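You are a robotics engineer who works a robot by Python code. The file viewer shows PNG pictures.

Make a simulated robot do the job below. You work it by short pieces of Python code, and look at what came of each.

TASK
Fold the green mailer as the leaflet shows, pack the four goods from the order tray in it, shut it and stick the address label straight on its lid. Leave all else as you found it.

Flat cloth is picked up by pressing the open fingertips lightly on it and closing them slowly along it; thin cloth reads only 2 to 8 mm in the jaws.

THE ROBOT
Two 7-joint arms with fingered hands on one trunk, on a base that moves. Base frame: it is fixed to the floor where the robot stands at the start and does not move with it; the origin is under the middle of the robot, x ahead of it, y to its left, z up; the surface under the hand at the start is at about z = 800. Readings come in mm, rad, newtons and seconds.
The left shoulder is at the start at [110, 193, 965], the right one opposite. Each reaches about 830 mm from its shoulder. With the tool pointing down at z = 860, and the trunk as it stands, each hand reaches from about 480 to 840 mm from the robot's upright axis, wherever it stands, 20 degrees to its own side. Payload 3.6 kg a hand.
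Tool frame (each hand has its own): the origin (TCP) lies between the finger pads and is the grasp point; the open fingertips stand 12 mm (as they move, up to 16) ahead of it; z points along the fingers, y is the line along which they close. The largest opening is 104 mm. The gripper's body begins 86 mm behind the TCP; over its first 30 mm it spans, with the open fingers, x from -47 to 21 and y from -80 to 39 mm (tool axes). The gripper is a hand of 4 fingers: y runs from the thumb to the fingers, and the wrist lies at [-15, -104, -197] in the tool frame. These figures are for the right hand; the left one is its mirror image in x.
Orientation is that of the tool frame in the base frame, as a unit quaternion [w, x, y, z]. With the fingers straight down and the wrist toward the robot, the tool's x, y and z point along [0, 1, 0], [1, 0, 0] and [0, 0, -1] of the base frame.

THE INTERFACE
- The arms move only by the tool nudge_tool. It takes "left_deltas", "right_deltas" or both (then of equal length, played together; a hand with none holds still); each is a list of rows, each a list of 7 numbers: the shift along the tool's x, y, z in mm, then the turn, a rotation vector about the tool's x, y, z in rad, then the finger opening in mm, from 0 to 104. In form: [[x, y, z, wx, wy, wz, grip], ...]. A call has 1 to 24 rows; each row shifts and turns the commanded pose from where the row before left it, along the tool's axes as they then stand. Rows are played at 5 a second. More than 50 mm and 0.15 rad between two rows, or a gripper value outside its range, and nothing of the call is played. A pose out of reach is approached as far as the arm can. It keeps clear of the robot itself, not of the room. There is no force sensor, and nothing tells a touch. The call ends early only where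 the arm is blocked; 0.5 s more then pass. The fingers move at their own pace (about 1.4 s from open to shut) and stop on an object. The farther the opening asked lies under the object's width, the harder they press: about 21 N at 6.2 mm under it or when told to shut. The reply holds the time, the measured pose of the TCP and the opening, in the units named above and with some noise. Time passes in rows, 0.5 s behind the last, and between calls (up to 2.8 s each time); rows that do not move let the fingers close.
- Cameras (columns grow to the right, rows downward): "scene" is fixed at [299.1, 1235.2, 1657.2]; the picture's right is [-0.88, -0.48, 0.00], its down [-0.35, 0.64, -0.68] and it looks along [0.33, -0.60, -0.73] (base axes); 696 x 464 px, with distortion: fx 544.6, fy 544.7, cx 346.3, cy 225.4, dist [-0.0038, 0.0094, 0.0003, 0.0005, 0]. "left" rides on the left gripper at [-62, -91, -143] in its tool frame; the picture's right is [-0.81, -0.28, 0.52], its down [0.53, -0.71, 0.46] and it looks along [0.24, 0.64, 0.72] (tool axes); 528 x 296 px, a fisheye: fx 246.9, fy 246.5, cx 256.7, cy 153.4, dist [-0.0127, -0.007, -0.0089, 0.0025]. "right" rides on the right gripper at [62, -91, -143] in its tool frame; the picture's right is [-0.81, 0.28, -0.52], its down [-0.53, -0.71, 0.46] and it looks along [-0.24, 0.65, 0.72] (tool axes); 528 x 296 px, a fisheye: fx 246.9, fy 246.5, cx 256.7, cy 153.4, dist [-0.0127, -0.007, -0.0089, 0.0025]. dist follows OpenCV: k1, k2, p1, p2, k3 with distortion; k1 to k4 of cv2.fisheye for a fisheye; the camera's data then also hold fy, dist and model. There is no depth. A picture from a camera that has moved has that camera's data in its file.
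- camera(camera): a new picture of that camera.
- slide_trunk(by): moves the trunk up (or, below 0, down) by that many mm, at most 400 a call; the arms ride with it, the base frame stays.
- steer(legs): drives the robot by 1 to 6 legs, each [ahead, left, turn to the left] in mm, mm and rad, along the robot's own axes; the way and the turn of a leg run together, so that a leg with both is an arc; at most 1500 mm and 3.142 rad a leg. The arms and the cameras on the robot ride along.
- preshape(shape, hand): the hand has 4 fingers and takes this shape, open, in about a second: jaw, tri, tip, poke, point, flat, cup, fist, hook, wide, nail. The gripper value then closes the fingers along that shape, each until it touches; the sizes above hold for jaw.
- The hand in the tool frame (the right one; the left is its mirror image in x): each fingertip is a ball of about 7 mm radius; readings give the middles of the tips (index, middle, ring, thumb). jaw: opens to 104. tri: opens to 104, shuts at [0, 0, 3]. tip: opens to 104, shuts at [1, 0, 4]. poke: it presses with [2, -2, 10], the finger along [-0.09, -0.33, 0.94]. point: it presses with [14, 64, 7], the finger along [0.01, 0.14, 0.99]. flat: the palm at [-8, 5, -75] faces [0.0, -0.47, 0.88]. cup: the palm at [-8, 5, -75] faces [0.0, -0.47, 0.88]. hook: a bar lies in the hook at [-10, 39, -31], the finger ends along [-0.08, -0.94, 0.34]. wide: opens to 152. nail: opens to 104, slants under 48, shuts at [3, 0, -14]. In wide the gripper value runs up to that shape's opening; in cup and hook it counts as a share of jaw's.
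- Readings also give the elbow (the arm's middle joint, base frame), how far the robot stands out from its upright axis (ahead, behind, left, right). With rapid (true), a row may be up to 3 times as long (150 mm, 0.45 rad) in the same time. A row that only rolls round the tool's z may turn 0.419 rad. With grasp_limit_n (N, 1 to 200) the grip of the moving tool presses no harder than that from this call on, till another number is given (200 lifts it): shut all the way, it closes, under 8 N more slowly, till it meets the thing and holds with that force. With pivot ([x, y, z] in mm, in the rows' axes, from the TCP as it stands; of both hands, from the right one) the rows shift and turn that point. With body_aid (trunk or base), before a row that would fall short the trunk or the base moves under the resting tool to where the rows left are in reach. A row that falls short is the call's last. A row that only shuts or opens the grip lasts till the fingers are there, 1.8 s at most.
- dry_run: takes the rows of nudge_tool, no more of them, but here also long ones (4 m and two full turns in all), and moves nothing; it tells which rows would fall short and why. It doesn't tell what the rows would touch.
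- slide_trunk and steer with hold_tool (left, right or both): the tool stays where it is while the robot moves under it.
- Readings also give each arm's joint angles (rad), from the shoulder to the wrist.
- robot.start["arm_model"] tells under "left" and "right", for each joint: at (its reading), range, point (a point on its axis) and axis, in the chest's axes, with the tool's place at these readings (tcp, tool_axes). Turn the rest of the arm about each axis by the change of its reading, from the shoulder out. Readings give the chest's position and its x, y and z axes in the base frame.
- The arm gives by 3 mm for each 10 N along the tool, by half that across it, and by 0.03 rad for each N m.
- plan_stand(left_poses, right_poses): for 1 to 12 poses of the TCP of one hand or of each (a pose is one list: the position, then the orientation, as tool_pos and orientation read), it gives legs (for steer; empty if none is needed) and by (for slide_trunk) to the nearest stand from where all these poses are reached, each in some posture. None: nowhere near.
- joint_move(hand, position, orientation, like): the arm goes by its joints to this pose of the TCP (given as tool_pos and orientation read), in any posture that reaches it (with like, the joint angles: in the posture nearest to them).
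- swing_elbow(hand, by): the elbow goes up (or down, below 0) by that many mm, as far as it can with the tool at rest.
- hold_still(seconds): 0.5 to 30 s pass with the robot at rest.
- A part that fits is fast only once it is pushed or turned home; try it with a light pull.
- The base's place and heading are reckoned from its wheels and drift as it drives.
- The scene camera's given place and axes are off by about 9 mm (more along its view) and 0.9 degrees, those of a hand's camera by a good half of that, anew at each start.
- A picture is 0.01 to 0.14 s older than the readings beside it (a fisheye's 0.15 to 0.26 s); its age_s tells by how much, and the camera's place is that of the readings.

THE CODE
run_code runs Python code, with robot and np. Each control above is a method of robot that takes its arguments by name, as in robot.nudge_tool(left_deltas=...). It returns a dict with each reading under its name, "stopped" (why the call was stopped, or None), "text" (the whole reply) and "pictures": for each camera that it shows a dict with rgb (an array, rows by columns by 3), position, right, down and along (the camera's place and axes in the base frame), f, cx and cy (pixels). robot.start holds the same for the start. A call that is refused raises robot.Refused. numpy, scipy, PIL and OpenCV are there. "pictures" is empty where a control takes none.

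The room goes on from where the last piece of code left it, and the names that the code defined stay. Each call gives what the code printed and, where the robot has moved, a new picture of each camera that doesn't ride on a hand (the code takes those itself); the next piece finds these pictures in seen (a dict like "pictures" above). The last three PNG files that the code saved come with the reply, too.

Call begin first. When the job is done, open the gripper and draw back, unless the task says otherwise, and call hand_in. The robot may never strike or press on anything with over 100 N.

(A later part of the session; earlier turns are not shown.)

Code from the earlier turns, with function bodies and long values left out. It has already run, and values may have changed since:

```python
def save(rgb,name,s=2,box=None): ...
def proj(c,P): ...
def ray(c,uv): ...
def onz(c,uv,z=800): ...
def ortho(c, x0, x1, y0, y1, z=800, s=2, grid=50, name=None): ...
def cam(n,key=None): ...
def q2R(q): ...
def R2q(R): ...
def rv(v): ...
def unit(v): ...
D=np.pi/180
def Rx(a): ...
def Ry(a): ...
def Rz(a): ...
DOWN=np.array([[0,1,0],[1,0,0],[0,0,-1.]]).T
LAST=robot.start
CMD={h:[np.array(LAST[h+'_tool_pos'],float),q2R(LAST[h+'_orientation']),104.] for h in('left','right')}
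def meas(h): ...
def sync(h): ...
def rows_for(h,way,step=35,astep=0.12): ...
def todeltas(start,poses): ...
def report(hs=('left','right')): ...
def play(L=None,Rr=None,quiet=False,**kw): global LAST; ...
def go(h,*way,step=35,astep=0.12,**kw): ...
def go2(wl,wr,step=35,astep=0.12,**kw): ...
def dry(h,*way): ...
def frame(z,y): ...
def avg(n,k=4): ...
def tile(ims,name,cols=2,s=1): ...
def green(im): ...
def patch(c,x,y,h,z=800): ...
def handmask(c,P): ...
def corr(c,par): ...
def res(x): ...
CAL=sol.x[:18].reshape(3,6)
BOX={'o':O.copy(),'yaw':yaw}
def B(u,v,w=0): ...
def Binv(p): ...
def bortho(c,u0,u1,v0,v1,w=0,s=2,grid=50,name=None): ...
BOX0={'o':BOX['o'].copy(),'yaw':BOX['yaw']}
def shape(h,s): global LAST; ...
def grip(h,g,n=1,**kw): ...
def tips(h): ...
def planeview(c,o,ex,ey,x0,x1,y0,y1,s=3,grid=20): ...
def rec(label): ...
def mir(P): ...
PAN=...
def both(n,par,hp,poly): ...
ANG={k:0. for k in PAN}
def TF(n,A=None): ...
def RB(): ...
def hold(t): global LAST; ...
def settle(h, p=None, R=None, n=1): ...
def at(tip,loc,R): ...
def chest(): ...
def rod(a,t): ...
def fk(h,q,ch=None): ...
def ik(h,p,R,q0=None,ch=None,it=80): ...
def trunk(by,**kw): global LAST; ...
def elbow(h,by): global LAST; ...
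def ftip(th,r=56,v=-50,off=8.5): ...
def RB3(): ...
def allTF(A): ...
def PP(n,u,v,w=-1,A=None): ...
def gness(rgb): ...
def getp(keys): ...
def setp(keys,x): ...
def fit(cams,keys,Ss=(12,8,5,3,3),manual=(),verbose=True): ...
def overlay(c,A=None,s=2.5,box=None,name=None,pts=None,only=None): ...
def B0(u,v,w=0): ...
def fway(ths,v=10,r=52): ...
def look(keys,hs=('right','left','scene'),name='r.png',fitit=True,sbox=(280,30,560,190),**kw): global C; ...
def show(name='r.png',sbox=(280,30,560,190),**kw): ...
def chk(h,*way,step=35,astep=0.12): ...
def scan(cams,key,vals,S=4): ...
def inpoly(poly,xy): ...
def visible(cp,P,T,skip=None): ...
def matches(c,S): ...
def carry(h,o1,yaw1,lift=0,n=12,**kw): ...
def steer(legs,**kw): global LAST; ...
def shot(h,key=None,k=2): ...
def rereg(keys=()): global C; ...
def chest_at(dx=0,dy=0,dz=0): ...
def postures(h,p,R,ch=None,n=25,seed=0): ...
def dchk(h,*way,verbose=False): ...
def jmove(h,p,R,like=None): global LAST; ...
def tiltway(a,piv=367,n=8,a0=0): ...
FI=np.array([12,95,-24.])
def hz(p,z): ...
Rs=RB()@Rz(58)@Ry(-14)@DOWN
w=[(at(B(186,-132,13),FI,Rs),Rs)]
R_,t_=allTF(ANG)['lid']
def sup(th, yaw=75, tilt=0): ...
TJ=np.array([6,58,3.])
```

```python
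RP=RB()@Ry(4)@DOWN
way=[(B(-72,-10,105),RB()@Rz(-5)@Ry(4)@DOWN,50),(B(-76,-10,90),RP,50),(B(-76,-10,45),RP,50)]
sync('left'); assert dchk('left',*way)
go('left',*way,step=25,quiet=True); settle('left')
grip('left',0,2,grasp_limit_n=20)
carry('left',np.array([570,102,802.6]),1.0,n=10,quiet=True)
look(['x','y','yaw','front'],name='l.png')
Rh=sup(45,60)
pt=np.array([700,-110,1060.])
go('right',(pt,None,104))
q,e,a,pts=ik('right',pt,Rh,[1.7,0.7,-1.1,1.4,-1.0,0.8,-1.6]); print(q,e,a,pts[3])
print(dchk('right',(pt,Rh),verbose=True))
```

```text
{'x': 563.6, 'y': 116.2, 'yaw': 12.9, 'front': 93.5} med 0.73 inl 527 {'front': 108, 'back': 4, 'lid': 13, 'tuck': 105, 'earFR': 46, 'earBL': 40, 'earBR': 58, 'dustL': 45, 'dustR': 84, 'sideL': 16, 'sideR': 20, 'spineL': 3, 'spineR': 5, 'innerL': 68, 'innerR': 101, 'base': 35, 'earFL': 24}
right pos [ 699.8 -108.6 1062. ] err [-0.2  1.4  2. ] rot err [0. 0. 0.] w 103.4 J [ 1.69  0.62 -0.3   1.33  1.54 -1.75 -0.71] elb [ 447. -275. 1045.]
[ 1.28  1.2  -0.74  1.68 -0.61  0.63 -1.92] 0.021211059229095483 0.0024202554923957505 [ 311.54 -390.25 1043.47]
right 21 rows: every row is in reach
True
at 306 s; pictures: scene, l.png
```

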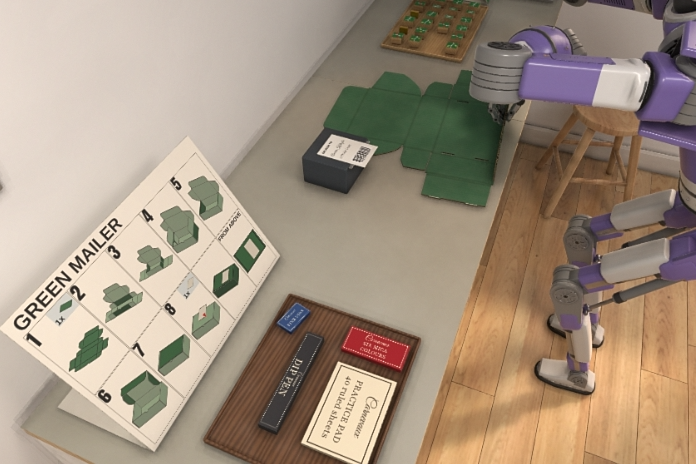

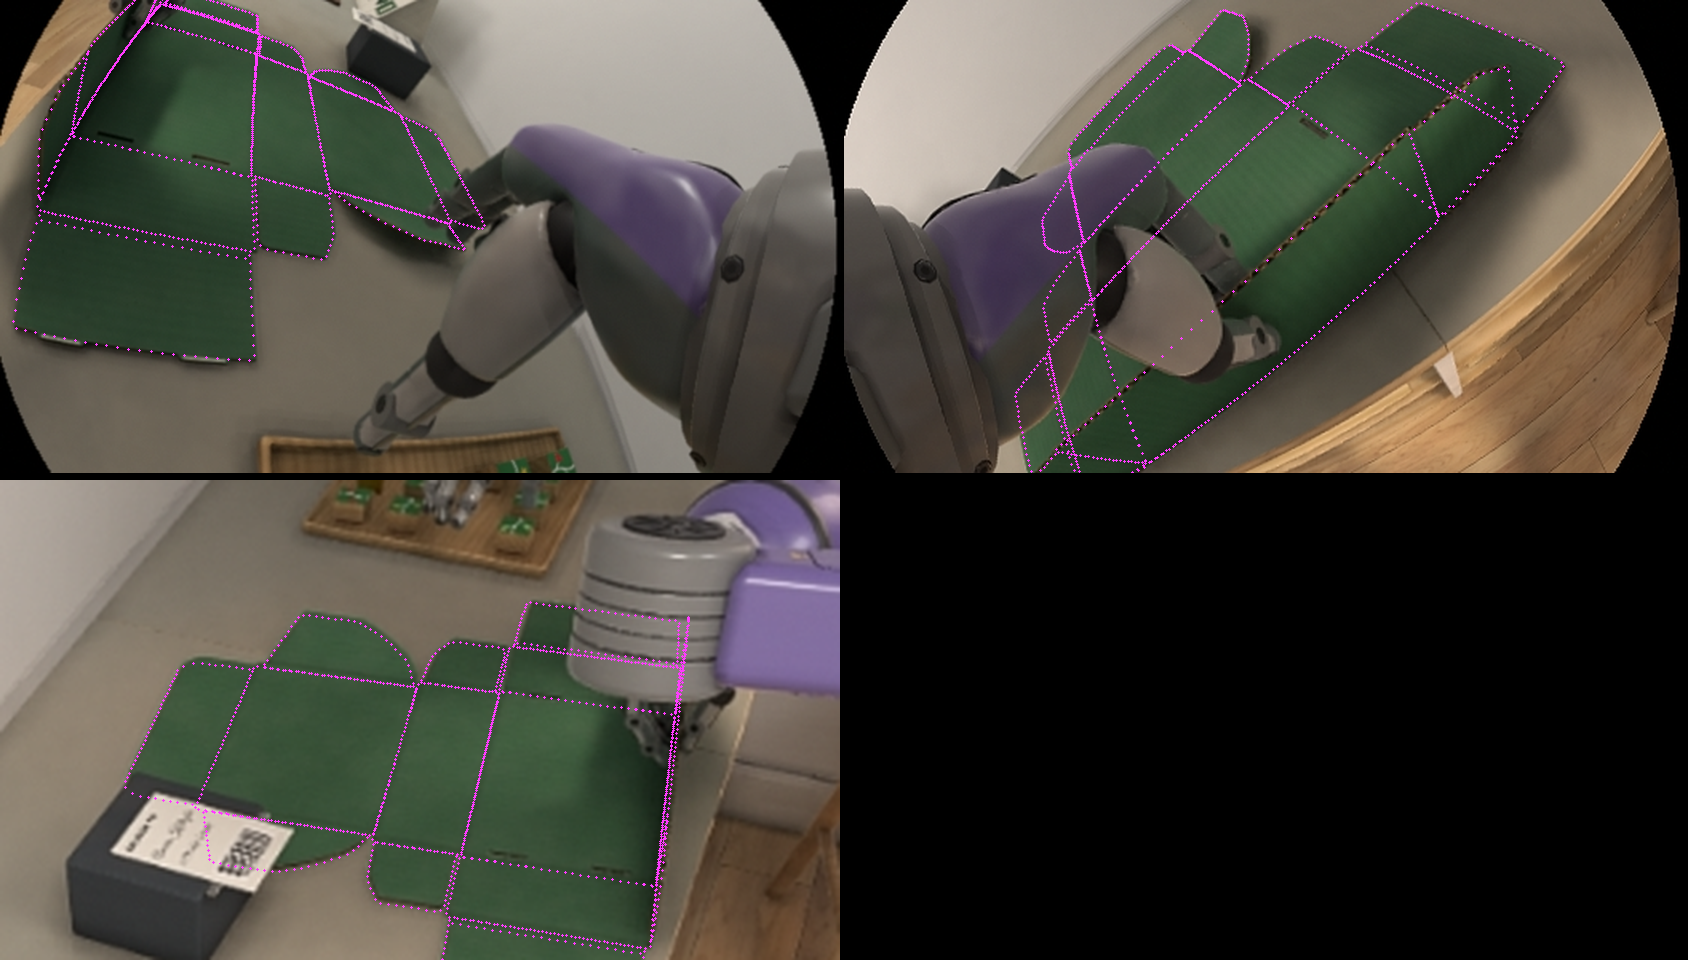

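```python
grip('left',50,2); go('left',(CMD['left'][0]+[0,0,70],None),(B(-40,230,150),RB()@Rz(-45)@DOWN),quiet=True)
Rp=RB()@Ry(3)@DOWN
sync('right'); way=[(B(-60,-100,170),RB()@Rz(20)@DOWN,50),(B(-75,10,100),Rp,50),(B(-75,10,45),Rp,50)]
assert dchk('right',*way); go('right',*way,quiet=True); settle('right')
look(['x','y','yaw','front'],Ss=(4,3,3)); print(Binv(meas('right')[0]))
grip('right',0,2,grasp_limit_n=16)
carry('right',np.array([572,100,802.6]),2.5,lift=2,quiet=True)
grip('right',50,2)
look(['x','y','yaw','front'])
```

```text
right 15 rows: right hand would fall short: row 13, 14, 15 (row 13: the arm would meet the other arm; short by 21.0 mm and 0.052 rad; the last pose is in reach with the trunk moved by 50.0 mm; with body_aid the robot looks for a place from which the rows are in reach)
Traceback (most recent call last):
  File "code57", line 5, in <module>
    assert dchk('right',*way); go('right',*way,quiet=True); settle('right')
           ~~~~^^^^^^^^^^^^^^
AssertionError
at 310 s; pictures: scene
```

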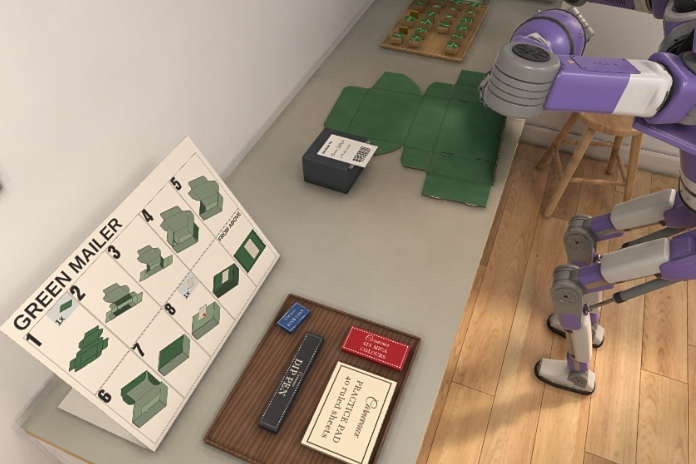

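```python
print(LAST['text']); report()
```

```text
time: 309.7
left_tool_pos: [488.4, 149.8, 927.2]
left_orientation: [-0.021, 0.746, 0.665, -0.021]
left_width: 48.4
left_shape: jaw
left_fingertips: [[-5.8, 31.9, 4.2], [11.3, 31.6, 3.6], [27.8, 32.2, -0.2], [0.0, -32.5, 2.4]]
left_joint angles: [2.334, 0.691, -1.773, 2.508, 1.031, -1.457, 1.721]
left_elbow: [416.2, 460.8, 1179.7]
left hand out of reach, approached as far as the arm can: row 4 (row 4: joint 4 at its end (1 is at the shoulder); short by 12.0 mm and 0.035 rad)
right_tool_pos: [700.9, -110.6, 1061.9]
right_orientation: [0.02, 0.15, 0.981, 0.119]
right_width: 103.6
right_shape: jaw
right_fingertips: [[6.2, 57.4, 3.3], [-11.6, 59.9, 3.6], [-26.6, 58.8, 0.0], [0.2, -60.2, 0.5]]
right_joint angles: [1.682, 0.621, -0.302, 1.326, 1.538, -1.747, -0.712]
right_elbow: [447.0, -275.3, 1045.2]
left joints allow a turn about the tool's z of: [4.363, -1.396]
trunk travel left (down, up): [-357.0, 179.0]
robot x, y, heading: [101.5, 76.8, 0.046]
stands out: [642.0, 270.0, 435.0, 458.0]
chest position: [165.0, 78.0, 1137.7]
chest axes: [[0.856, 0.0411, -0.5154], [-0.0476, 0.9989, 0.0005], [0.5149, 0.0242, 0.8569]]
left pos [488.4 149.8 927.2] err [  15.07 -181.73  -25.4 ] rot err [ 0.95  3.3  25.55] w 48.4 J [ 2.33  0.69 -1.77  2.51  1.03 -1.46  1.72] elb [ 416.  461. 1180.]
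right pos [ 700.9 -110.6 1061.9] err [0. 0. 0.] rot err [0. 0. 0.] w 103.6 J [ 1.68  0.62 -0.3   1.33  1.54 -1.75 -0.71] elb [ 447. -275. 1045.]
at 310 s; pictures: none, as the robot has not moved
```

```python
def play(L=None,Rr=None,quiet=False,**kw):
    global LAST
    P={h:list(v) for h,v in(('left',L),('right',Rr)) if v}
    n=max(len(v) for v in P.values())
    for h in P: P[h]+= [P[h][-1]]*(n-len(P[h]))
    for i in range(0,n,24):
        a={h+'_deltas':todeltas(CMD[h],P[h][i:i+24]) for h in P}
        LAST=robot.nudge_tool(**a,**kw)
        for h in P: CMD[h]=list(P[h][i:i+24][-1])
        notes=[l for l in LAST['text'].split('\n') if l.split(':')[0] not in LAST and 'joints allow' not in l]
        if notes: print('NOTE',notes)
        if LAST['stopped'] or 'out of reach' in LAST['text']:
            print('STOPPED',LAST['stopped']); report(P.keys())
            for h in P: sync(h)
            raise RuntimeError('stopped')
    if not quiet: report(P.keys())
def gc(h,*way,**kw):
    assert dchk(h,*way),'not in reach'
    go(h,*way,**kw)
sync('left'); gc('left',(B(10,60,150),RB()@Rz(-40)@DOWN),(B(0,230,150),RB()@Rz(-50)@DOWN))
gc('right',*way,quiet=True); settle('right')
look(['x','y','yaw','front'],Ss=(4,3,3)); print(Binv(meas('right')[0]))
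grip('right',0,2,grasp_limit_n=16)
carry('right',np.array([572,100,802.6]),2.5,lift=2,quiet=True)
grip('right',50,2)
look(['x','y','yaw','front'])
```

```text
left pos [513.  339.8 951.4] err [ 0.67 -0.64 -1.2 ] rot err [-0.31 -0.41 -0.05] w 48.4 J [ 2.36  1.52 -1.74  2.29  1.57 -0.97  0.09] elb [ 204.  586. 1131.]
{'x': 561.5, 'y': 110.0, 'yaw': 10.5, 'front': 93.1} med 0.71 inl 570 {'base': 84, 'front': 164, 'back': 3, 'lid': 15, 'tuck': 124, 'earFL': 75, 'earFR': 30, 'earBL': 50, 'dustL': 29, 'sideL': 38, 'sideR': 21, 'spineL': 6, 'innerL': 118, 'innerR': 59, 'earBR': 39, 'dustR': 66, 'spineR': 2}
[-70.89  13.81  41.3 ]
{'x': 572.1, 'y': 95.5, 'yaw': -1.0, 'front': 90.7} med 0.67 inl 593 {'base': 75, 'front': 147, 'back': 3, 'lid': 14, 'tuck': 140, 'earFL': 61, 'earFR': 31, 'earBL': 40, 'dustL': 59, 'sideL': 37, 'sideR': 19, 'spineL': 6, 'innerL': 123, 'innerR': 26, 'earBR': 38, 'dustR': 65, 'spineR': 1}
at 323 s; pictures: scene, r.png
```

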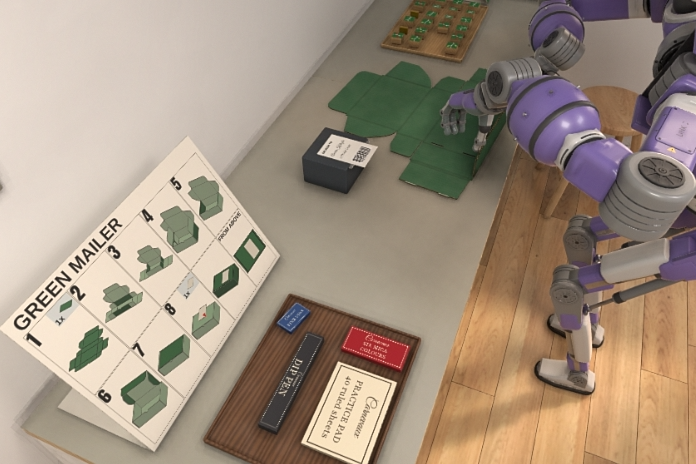

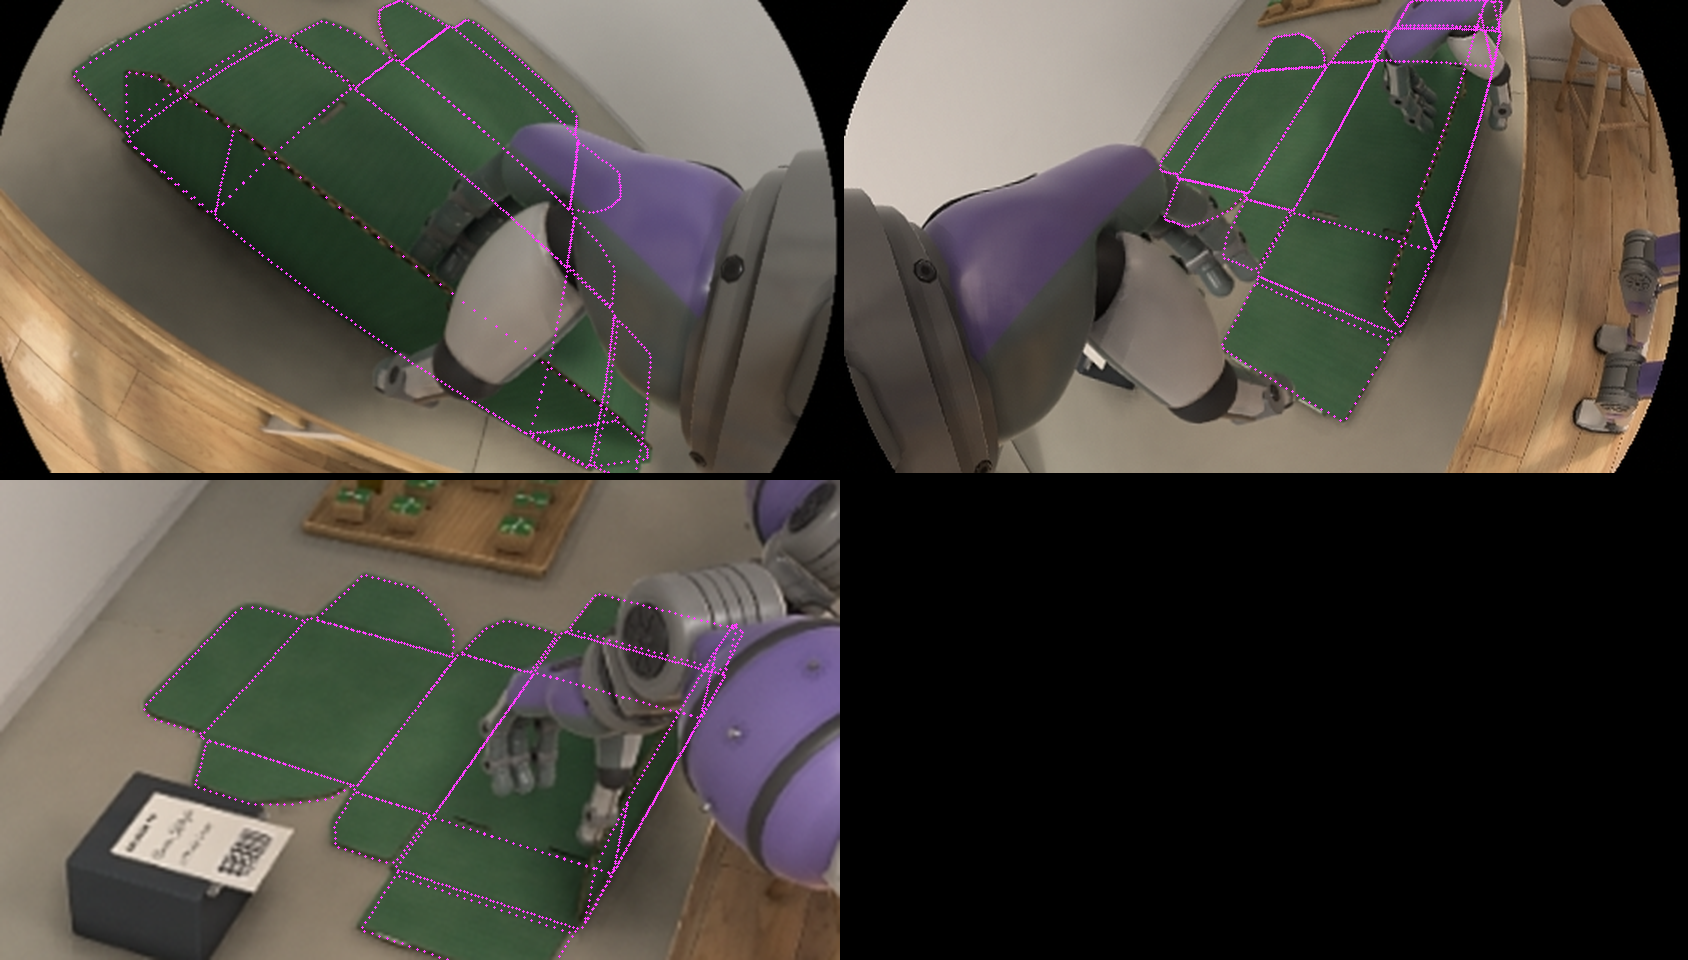

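```python
gc('right',(CMD['right'][0]+[0,0,65],None),(B(20,-100,170),RB()@Rz(30)@DOWN),([680,-140,1060],RB()@Rz(45)@Ry(-30)@DOWN,104),quiet=True)
Rh=sup(20,65); gc('right',([700,-130,1060],Rh))
RP=RB()@Ry(4)@DOWN
way=[(B(0,100,150),RB()@Rz(-35)@Ry(4)@DOWN,50),(B(-60,0,120),RB()@Rz(-10)@Ry(4)@DOWN,50),(B(-76,-10,92),RP,50),(B(-76,-10,45),RP,50)]
sync('left'); gc('left',*way,step=25,quiet=True); settle('left')
grip('left',0,2,grasp_limit_n=20)
look(['x','y','yaw','front'],name='l.png',hs=('left','scene'))
PIN=[CMD['left'][0].copy(),CMD['left'][1].copy()]; FLAT=(BOX['o'].copy(),BOX['yaw'])
gc('left',*tiltway(21,n=14),step=14)
P=B(367,0,-2.6); BOX['o']=P+RB()@Ry(22)@RB().T@(BOX['o']-P); BOX['tilt']=np.array([0,24.]); ANG.update(back=5,lid=-1)
look(['x','y','z','yaw','tx','ty','back','lid'])
```

```text
right pos [ 702.4 -128.8 1055.8] err [ 2.4  1.2 -4.2] rot err [ 0.18  0.57 -0.23] w 102.6 J [ 1.85  1.34 -1.28  1.78  2.19 -0.67  2.03] elb [ 303. -404. 1110.]
{'x': 573.5, 'y': 99.0, 'yaw': -1.1, 'front': 88.6} med 0.58 inl 400 {'base': 39, 'front': 98, 'lid': 11, 'tuck': 98, 'earFL': 39, 'earFR': 26, 'earBR': 39, 'dustL': 38, 'dustR': 46, 'sideL': 23, 'sideR': 16, 'spineR': 3, 'innerL': 56, 'innerR': 45, 'back': 1, 'earBL': 17, 'spineL': 2}
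left pos [ 539.9   86.9 1003.4] err [-2.62  0.91 -0.25] rot err [ 0.19  0.34 -0.25] w 0.1 J [ 2.38  0.4  -1.54  1.85  1.64 -1.59  1.38] elb [ 457.  381. 1201.]
{'x': 595.6, 'y': 97.6, 'z': 931.4, 'yaw': 3.0, 'tx': 1.7, 'ty': 23.2, 'back': 4.3, 'lid': -2.4} med 0.67 inl 440 {'front': 92, 'lid': 17, 'tuck': 138, 'dustL': 58, 'dustR': 68, 'innerL': 64, 'base': 22, 'earFL': 41, 'earFR': 25, 'earBR': 39, 'sideL': 24, 'sideR': 17, 'spineR': 4, 'innerR': 50, 'back': 1, 'earBL': 15, 'spineL': 1}
at 341 s; pictures: scene, l.png, r.png
```

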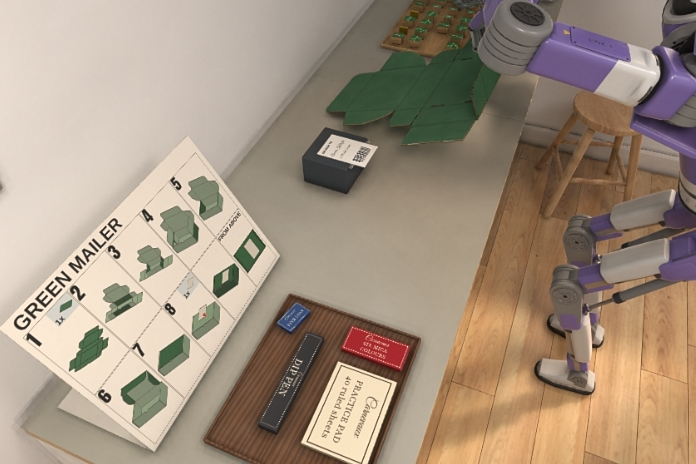

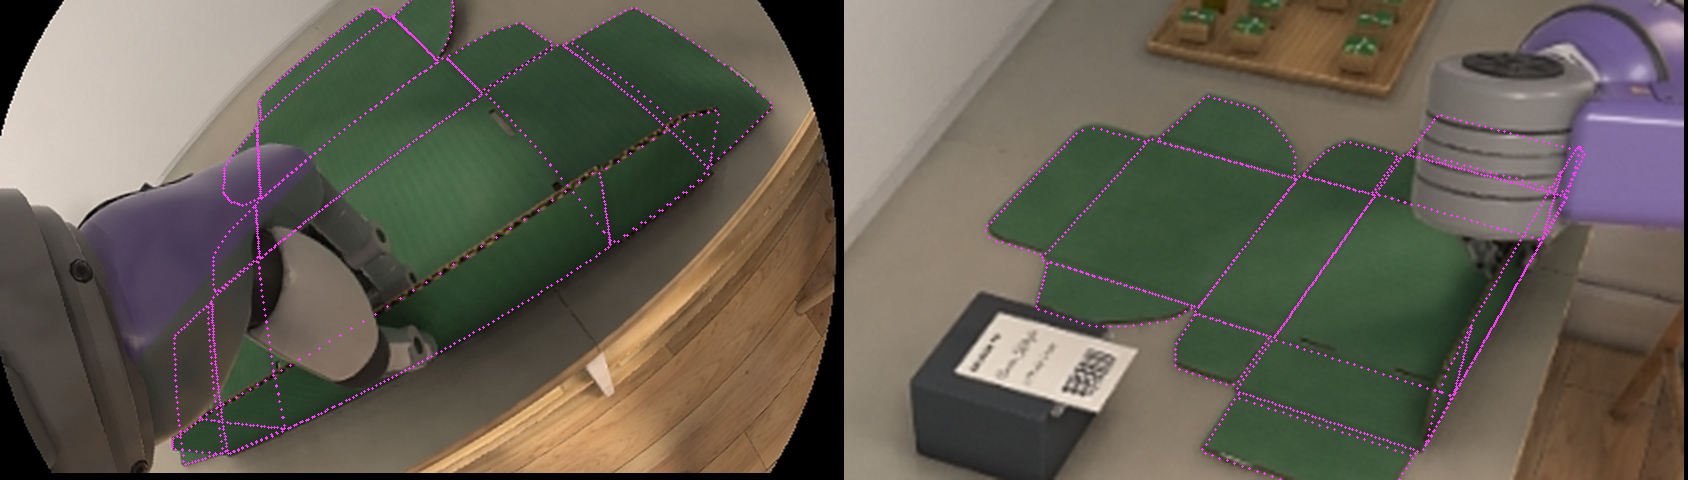

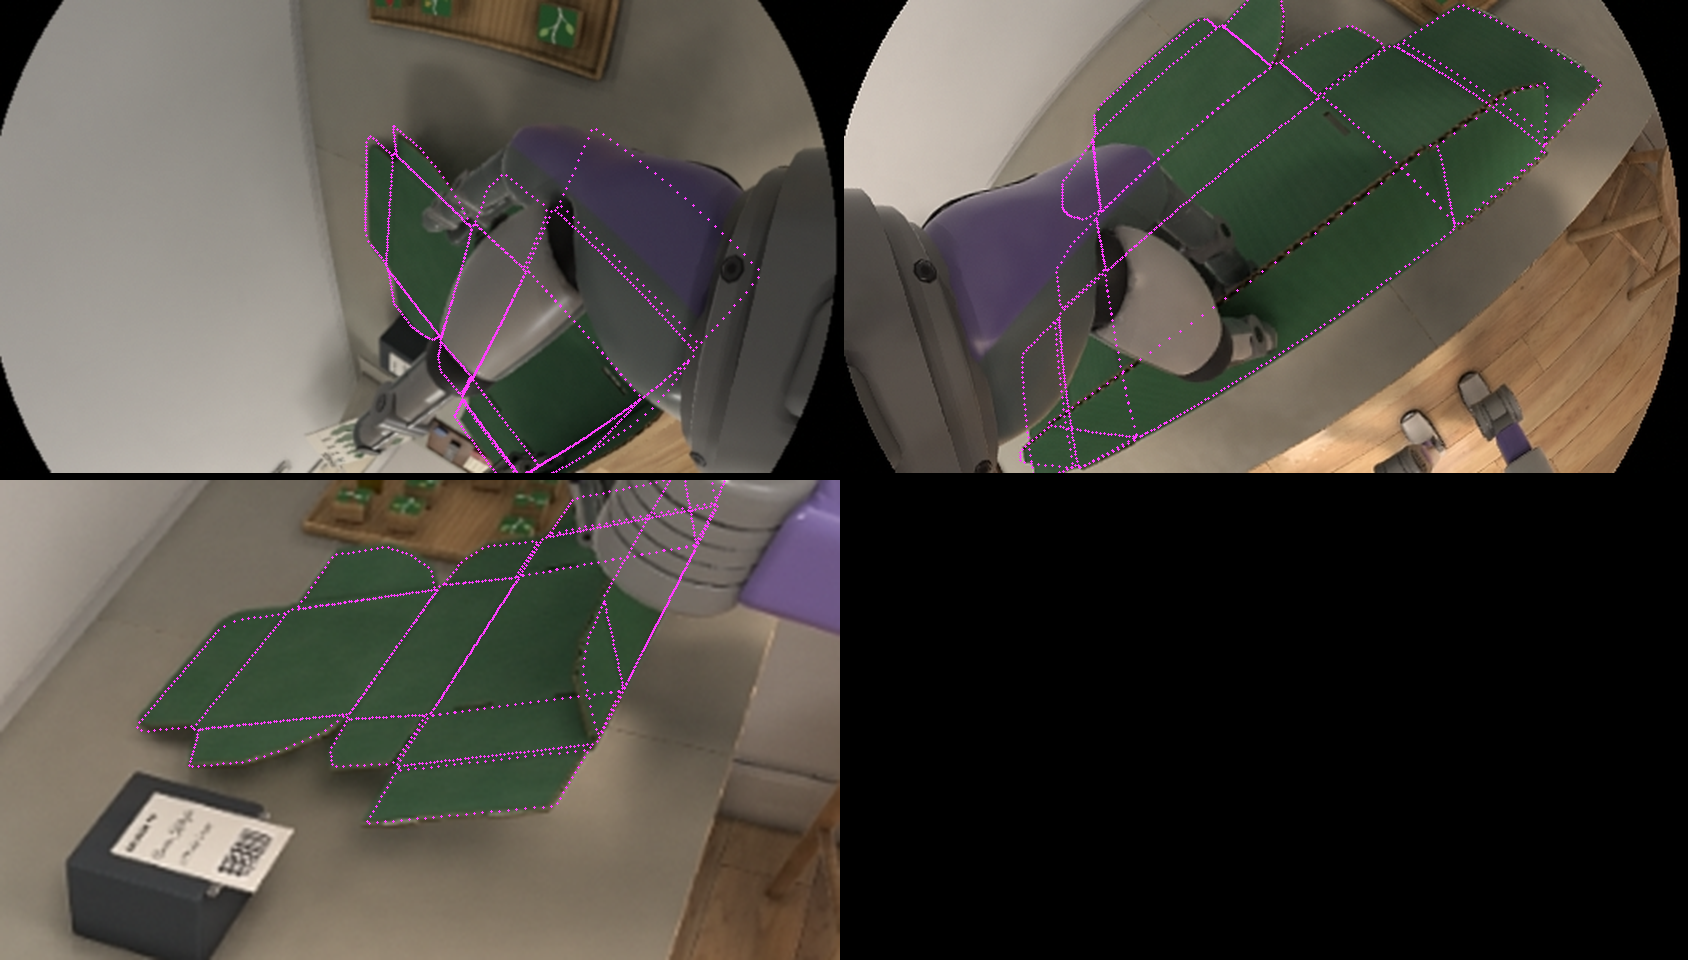

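```python
def handcaps(shape_,g):
    C_=[]
    for x in(5,-11,-27): C_.append(('palm',(x,-45,-115),(x,28,-82),13))
    C_+= [('palm',(-11,-50,-118),(-11,-25,-104),22),('wrist',(-13,-62,-138),(-15,-104,-197),38),('cam',(62,-95,-148),(30,-100,-170),20)]
    def ip(a0,a50,a104): return np.array([np.interp(g,[0,50,104],[a0[i],a50[i],a104[i]]) for i in range(2)])
    if shape_ in('jaw','tip'):
        PIP=ip((21,-35),(48,-36),(50,-38)); DIP=ip((12,-10),(42,-11),(56,-13)); TP=ip((5,4),(32,3),(59,3))
        MC=ip((-31,-50),(-45,-52),(-45,-52)); IP_=ip((-16,-18),(-42,-18),(-54,-20)); TT=ip((-6,3),(-32,3),(-59,2))
        for k,x in enumerate((6,-11,-27)):
            if shape_=='tip' and k: C_+=[('f%d'%k,(x,28,-78),(x,28,-34),9),('f%d'%k,(x,28,-34),(x,0,-36),9)]; continue
            dz=-3 if k==2 else 0
            C_+=[('f%d'%k,(x,30,-78),(x,PIP[0],PIP[1]+dz),9),('f%d'%k,(x,PIP[0],PIP[1]+dz),(x,DIP[0],DIP[1]+dz),8.5),('t%d'%k,(x,DIP[0],DIP[1]+dz),(x,TP[0],TP[1]+dz),7.5)]
        C_+=[('th',(5,-25,-88),(2,*MC),15),('th',(2,*MC),(0,*IP_),10),('tt',(0,*IP_),(0,*TT),8)]
    elif shape_=='flat':
        for k,(x,t) in enumerate(((6,(12,95,-24)),(-11,(-11,105,-20)),(-27,(-33,98,-24)))):
            C_+=[('f%d'%k,(x,30,-80),((x+t[0])/2,t[1]-28,t[2]-26),10),('t%d'%k,((x+t[0])/2,t[1]-28,t[2]-26),t,8.5)]
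        C_+=[('th',(10,-25,-92),(28,8,-65),15),('tt',(28,8,-65),(41,57,-47),9)]
    return C_
def capspts(h,p,R,g,shape_='jaw',q=None):
    P=[];r=[];nm=[]; m=np.array([-1,1,1]) if h=='left' else np.ones(3)
    L=[(n,p+R@(np.array(a)*m),p+R@(np.array(b)*m),rad) for n,a,b,rad in handcaps(shape_,g)]
    if q is not None:
        pts=fk(h,q)[2]; L+=[('fore',pts[5]+(pts[3]-pts[5])*0.3,pts[5]+(pts[3]-pts[5])*0.55,62),('fore',pts[5],pts[3],45),('upper',pts[3],pts[1],50)]
    for n,a,b,rad in L:
        k=max(2,int(np.linalg.norm(b-a)/max(4,rad/2))+1); P.append(np.linspace(a,b,k)); r+=[rad]*k; nm+=[n]*k
    return np.concatenate(P),np.array(r,float),np.array(nm)
def pdist(n,P,T):
    R,t=T[n]; L=(P-t)@R; Q=np.array(PAN[n][3],float); ins=inpoly(PAN[n][3],L[:,:2]); d2=np.full(len(P),1e9)
    for a,b in zip(Q,np.roll(Q,-1,0)):
        s=np.clip((L[:,:2]-a)@(b-a)/((b-a)@(b-a)),0,1); d2=np.minimum(d2,np.linalg.norm(L[:,:2]-a-s[:,None]*(b-a),axis=1))
    d2[ins]=0; return np.hypot(d2,L[:,2]+1.3)-1.3
def boxdist(P,lo,hi):
    L=(P-B0(0,0,0))@Rz(BOX0['yaw']); return np.linalg.norm(np.maximum(0,np.maximum(np.array(lo)-L,L-np.array(hi))),axis=1)
def clear(h,p,R,g,shape_='jaw',q=None,A=None,thr=12):
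    P,r,nm=capspts(h,p,R,g,shape_,q); T=allTF(A or ANG); out={}
    Ds={n:pdist(n,P,T)-r for n in PAN}
    Ds['table']=boxdist(P,(-145,-2000,-40),(430,2000,-2.2))-r; Ds['tray']=boxdist(P,(70,-700,-3),(345,-283,50))-r; Ds['disp']=boxdist(P,(170,215,-3),(300,345,90))-r
    for n,d in Ds.items():
        for part in set(nm[d<thr]): out[(n,str(part))]=int(round(d[nm==part].min()))
    return out
def sim(h,*way,shape_='jaw',A=None,thr=10,step=25,astep=0.15,every=1):
    q=np.array(LAST[h+'_joint angles']); worst={}
    for i,(p,R,g) in enumerate(rows_for(h,way,step,astep)):
        q,e,a,pts=ik(h,p,R,q)
        if e>2 or a>1: print('  ik short',i,round(e,1),round(a,1),q)
        for k,v in clear(h,p,R,g,shape_,q,A,thr).items():
            if v<worst.get(k,(99,))[0]: worst[k]=(v,i)
    print(h,'end q',q,'clear',dict(sorted(worst.items(),key=lambda t:t[1])))
TM=np.array([-11,59,4.])
Rs=sup(0,76,-6); ds=Rs[:,2].copy(); ds[2]=0; ds=unit(ds); print(Rs, [ (Rs@np.array(v))[2]-(Rs@TM)[2] for v in((-11,50,-38),(-11,30,-78))])
T1=hz(PP('lid',205,-88),819); print(PP('lid',205,-88),T1)
way=[(at(hz(T1-ds*95,930),TM,Rs),Rs,104),(at(hz(T1-ds*75,880),TM,Rs),Rs,104)]
sim('right',*way)
for z,d in((880,100),(850,95),(830,80),(822,60),(819,30),(819,0)):
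    p=at(hz(T1-ds*d,z),TM,Rs); q=ik('right',p,Rs)[0]; print(z,d,clear('right',p,Rs,104,q=q,thr=15))
```

```text
[[ 0.98 -0.02  0.19]
 [-0.19 -0.1   0.98]
 [ 0.   -0.99 -0.1 ]] [np.float64(13.340892515555907), np.float64(37.41246895362751)]
[790.09  20.75 854.08] [790.09  20.75 819.  ]
right end q [ 1.92  0.71 -1.38  0.96  2.18 -1.21  1.88] clear {('dustR', 't0'): (2, 7), ('dustR', 't1'): (5, 7)}
880 100 {}
850 95 {}
830 80 {('tray', 'palm'): 13}
822 60 {('table', 't0'): 15, ('table', 't2'): 15, ('table', 't1'): 15}
819 30 {('earBR', 'palm'): 13, ('table', 't0'): 12, ('table', 't2'): 12, ('table', 't1'): 12}
819 0 {('lid', 't0'): 14, ('lid', 'f0'): 12, ('earBR', 'palm'): 7, ('dustR', 'palm'): 3, ('dustR', 'f0'): 7, ('dustR', 't0'): 14, ('dustR', 'f1'): 12, ('table', 't0'): 12, ('table', 't2'): 12, ('table', 't1'): 12}
at 341 s; pictures: none, as the robot has not moved
```

```python
Rs=sup(0,76,-3)
way=[(at(hz(T1-ds*d,z),TM,Rs),Rs,104) for z,d in((940,115),(870,108),(850,97),(834,80))]
way2=[(at(hz(T1-ds*d,z),TM,Rs),Rs,104) for z,d in((822,58),(818,30),(818,0))]
sim('right',*way,*way2); assert dchk('right',*way,*way2)
sync('right'); go('right',*way,step=25,quiet=True); settle('right'); print(tips('right'))
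look([],fitit=False,name='l.png')
go('right',*way2,step=8); print(tips('right'))
look(['x','y','z','yaw','tx','ty','back','lid'],Ss=(6,4,3))
R_,t_=allTF(ANG)['lid']; print((tips('right')-t_)@R_)
```

```text
right end q [ 1.81  0.53 -1.38  0.82  2.21 -1.07  1.8 ] clear {('earBR', 'palm'): (7, 15), ('dustR', 'palm'): (7, 15)}
[[792.74 -61.87 836.63]
 [776.4  -57.89 833.78]
 [759.12 -57.65 833.92]
 [788.23 -55.33 952.99]]
right pos [801.7  15.  878.7] err [ 0.99 -2.76  1.57] rot err [-0.02 -0.04  0.04] w 102.6 J [ 1.79  0.52 -1.33  0.79  2.17 -1.1   1.79] elb [ 472. -230. 1041.]
[[807.23  13.86 822.23]
 [790.88  17.8  819.37]
 [773.6   17.99 819.52]
 [802.73  20.56 938.59]]
{'x': 596.5, 'y': 99.8, 'z': 930.5, 'yaw': 3.6, 'tx': 2.2, 'ty': 23.2, 'back': 4.4, 'lid': -2.0} med 0.53 inl 459 {'back': 2, 'lid': 15, 'tuck': 119, 'dustL': 51, 'dustR': 56, 'base': 23, 'front': 91, 'earFL': 43, 'earFR': 25, 'earBR': 36, 'sideL': 23, 'sideR': 17, 'spineR': 4, 'innerL': 46, 'innerR': 54, 'earBL': 16, 'spineL': 2}
[[ 229.59 -101.23  -23.9 ]
 [ 215.61  -96.52  -32.46]
 [ 199.45  -95.39  -38.48]
 [ 184.55  -89.96   83.09]]
at 347 s; pictures: scene, l.png, r.png
```

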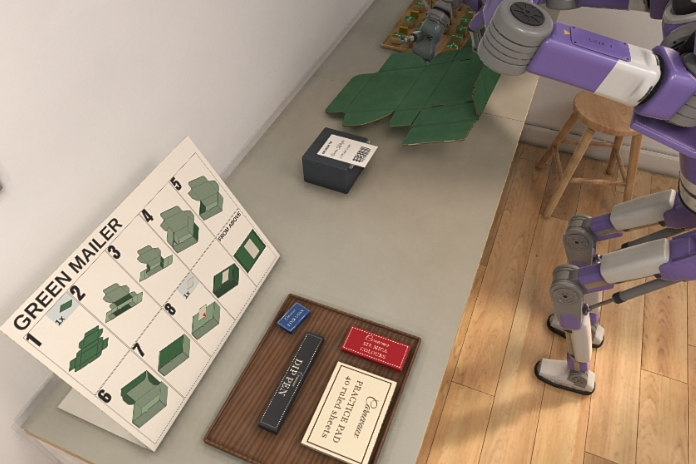

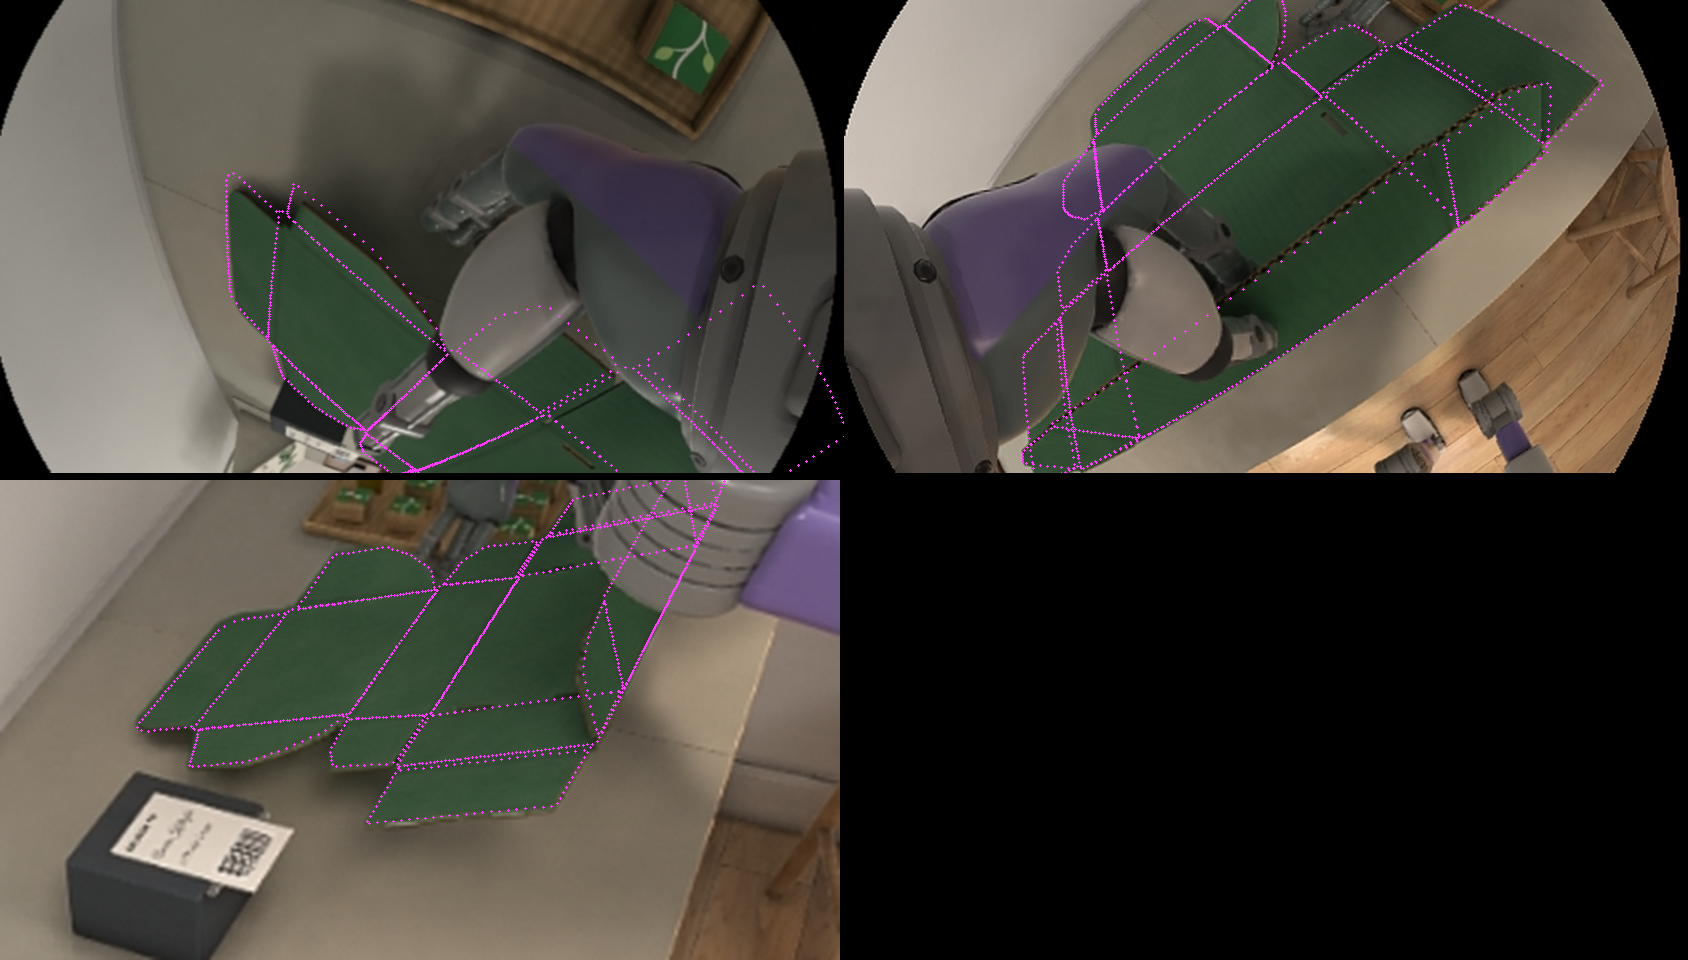

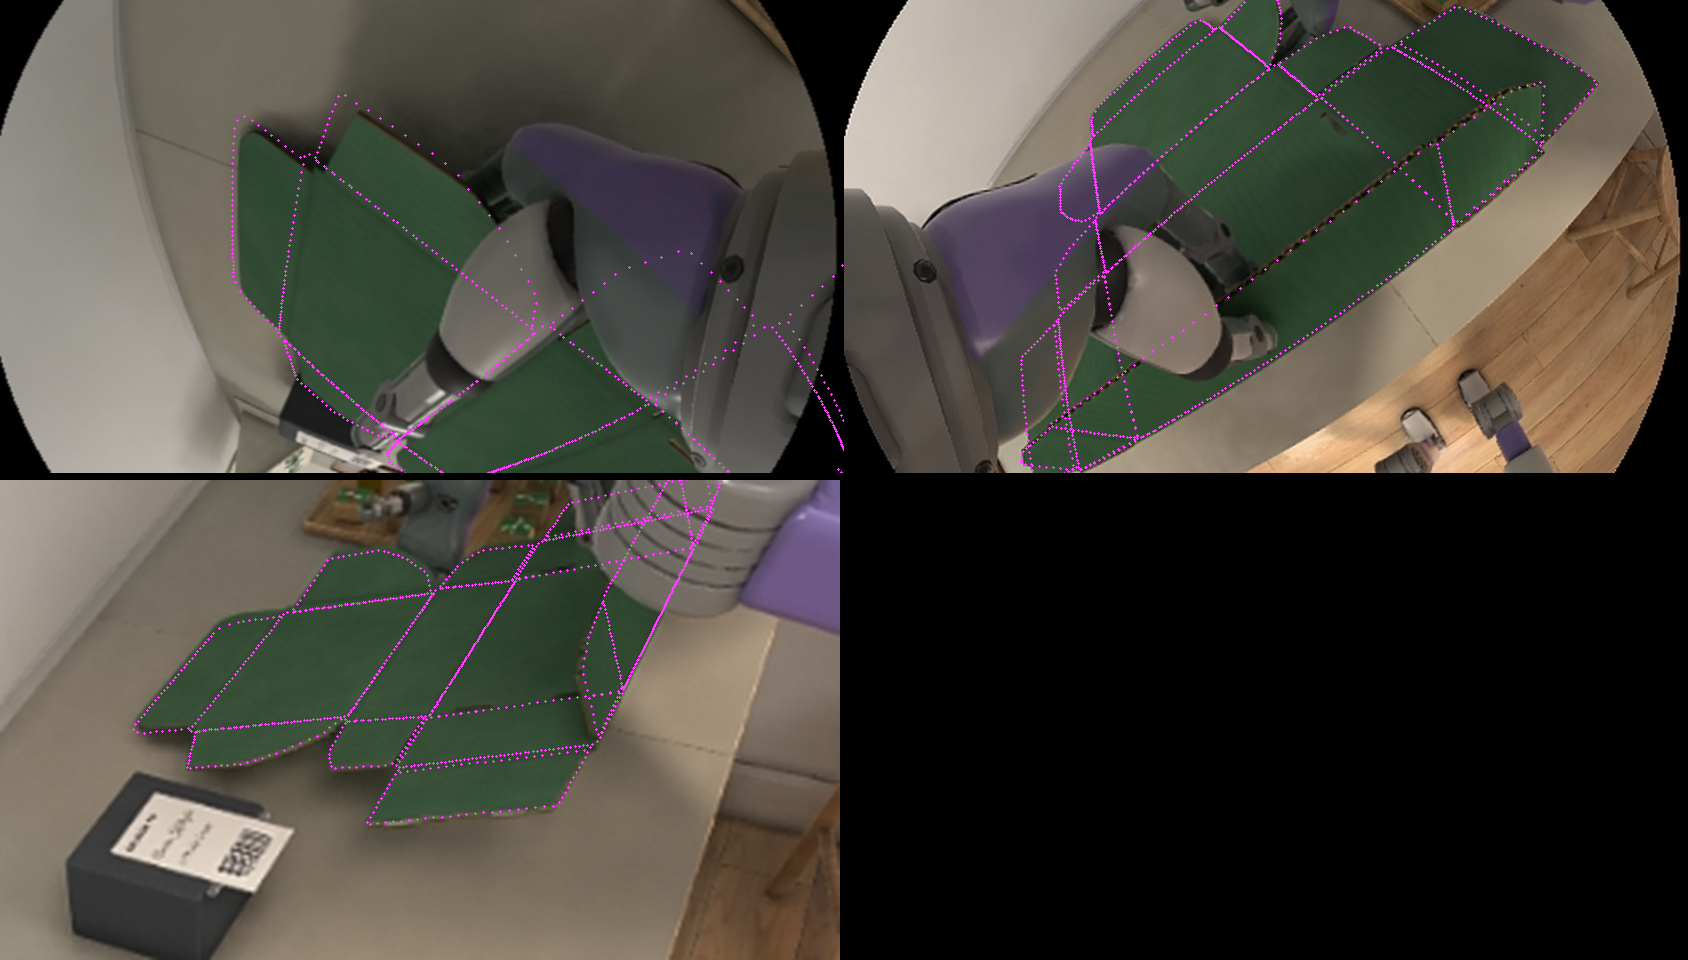

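```python
import copy
LOG=[]
_look=look
def look(keys,**kw):
    _look(keys,**kw); LOG.append((dict(C),copy.deepcopy(BOX),dict(ANG),list(keys),CAL.copy()))
gc('right',(CMD['right'][0]+RB()[:,1]*15,None),step=5)
look(['x','y','z','yaw','tx','ty','back','lid'],Ss=(6,4,3),name='l.png')
Y1=BOX['yaw']
BOX['o'],BOX['yaw']=FLAT[0].copy(),FLAT[1]; BOX['tilt']=np.zeros(2)
go('left',*tiltway(0,n=14,a0=21),step=14)
grip('left',50,2,grasp_limit_n=200)
go('left',(CMD['left'][0]+[0,0,50],None),step=20,quiet=True); sync('left')
BOX['yaw']=Y1; BOX['o']=np.array([571,101,812.]); BOX['tilt']=np.array([-2,-4.]); ANG.update(back=3,lid=0)
look(['x','y','z','yaw','tx','ty','back','lid','dustR'])
R_,t_=allTF(ANG)['lid']; print((tips('right')-t_)@R_)
```

```text
right pos [800.8  31.2 875.5] err [ 1.02 -1.53 -1.63] rot err [-0.02 -0.04  0.04] w 102.6 J [ 1.81  0.5  -1.38  0.81  2.21 -1.06  1.81] elb [ 474. -222. 1045.]
{'x': 596.6, 'y': 100.0, 'z': 930.3, 'yaw': 3.6, 'tx': 2.2, 'ty': 23.2, 'back': 4.2, 'lid': -1.7} med 0.52 inl 462 {'lid': 15, 'tuck': 106, 'earBL': 16, 'dustL': 45, 'dustR': 53, 'base': 24, 'front': 90, 'earFL': 43, 'earFR': 25, 'earBR': 38, 'sideL': 23, 'sideR': 17, 'spineR': 4, 'innerL': 46, 'innerR': 54, 'back': 1, 'spineL': 1}
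left pos [492.5  89.4 847.5] err [-3.46  2.52 -0.1 ] rot err [ 0.29  0.54 -0.03] w 0.0 J [ 2.18  0.38 -1.88  2.33  0.87 -1.54  1.97] elb [ 470.  378. 1126.]
{'x': 569.2, 'y': 107.0, 'z': 812.6, 'yaw': 6.0, 'tx': -0.8, 'ty': -0.4, 'back': 5.6, 'lid': -2.1, 'dustR': 28.0} med 0.62 inl 440 {'lid': 9, 'tuck': 104, 'earFL': 24, 'earBL': 24, 'dustL': 53, 'dustR': 74, 'sideL': 20, 'spineL': 5, 'innerL': 93, 'base': 51, 'front': 73, 'earFR': 27, 'earBR': 38, 'sideR': 20, 'spineR': 3, 'innerR': 58, 'back': 1}
[[ 228.38 -102.67  -10.08]
 [ 211.78  -95.54  -10.35]
 [ 195.11  -94.14  -10.43]
 [ 231.9   -96.09  107.78]]
at 355 s; pictures: scene, l.png, r.png
```

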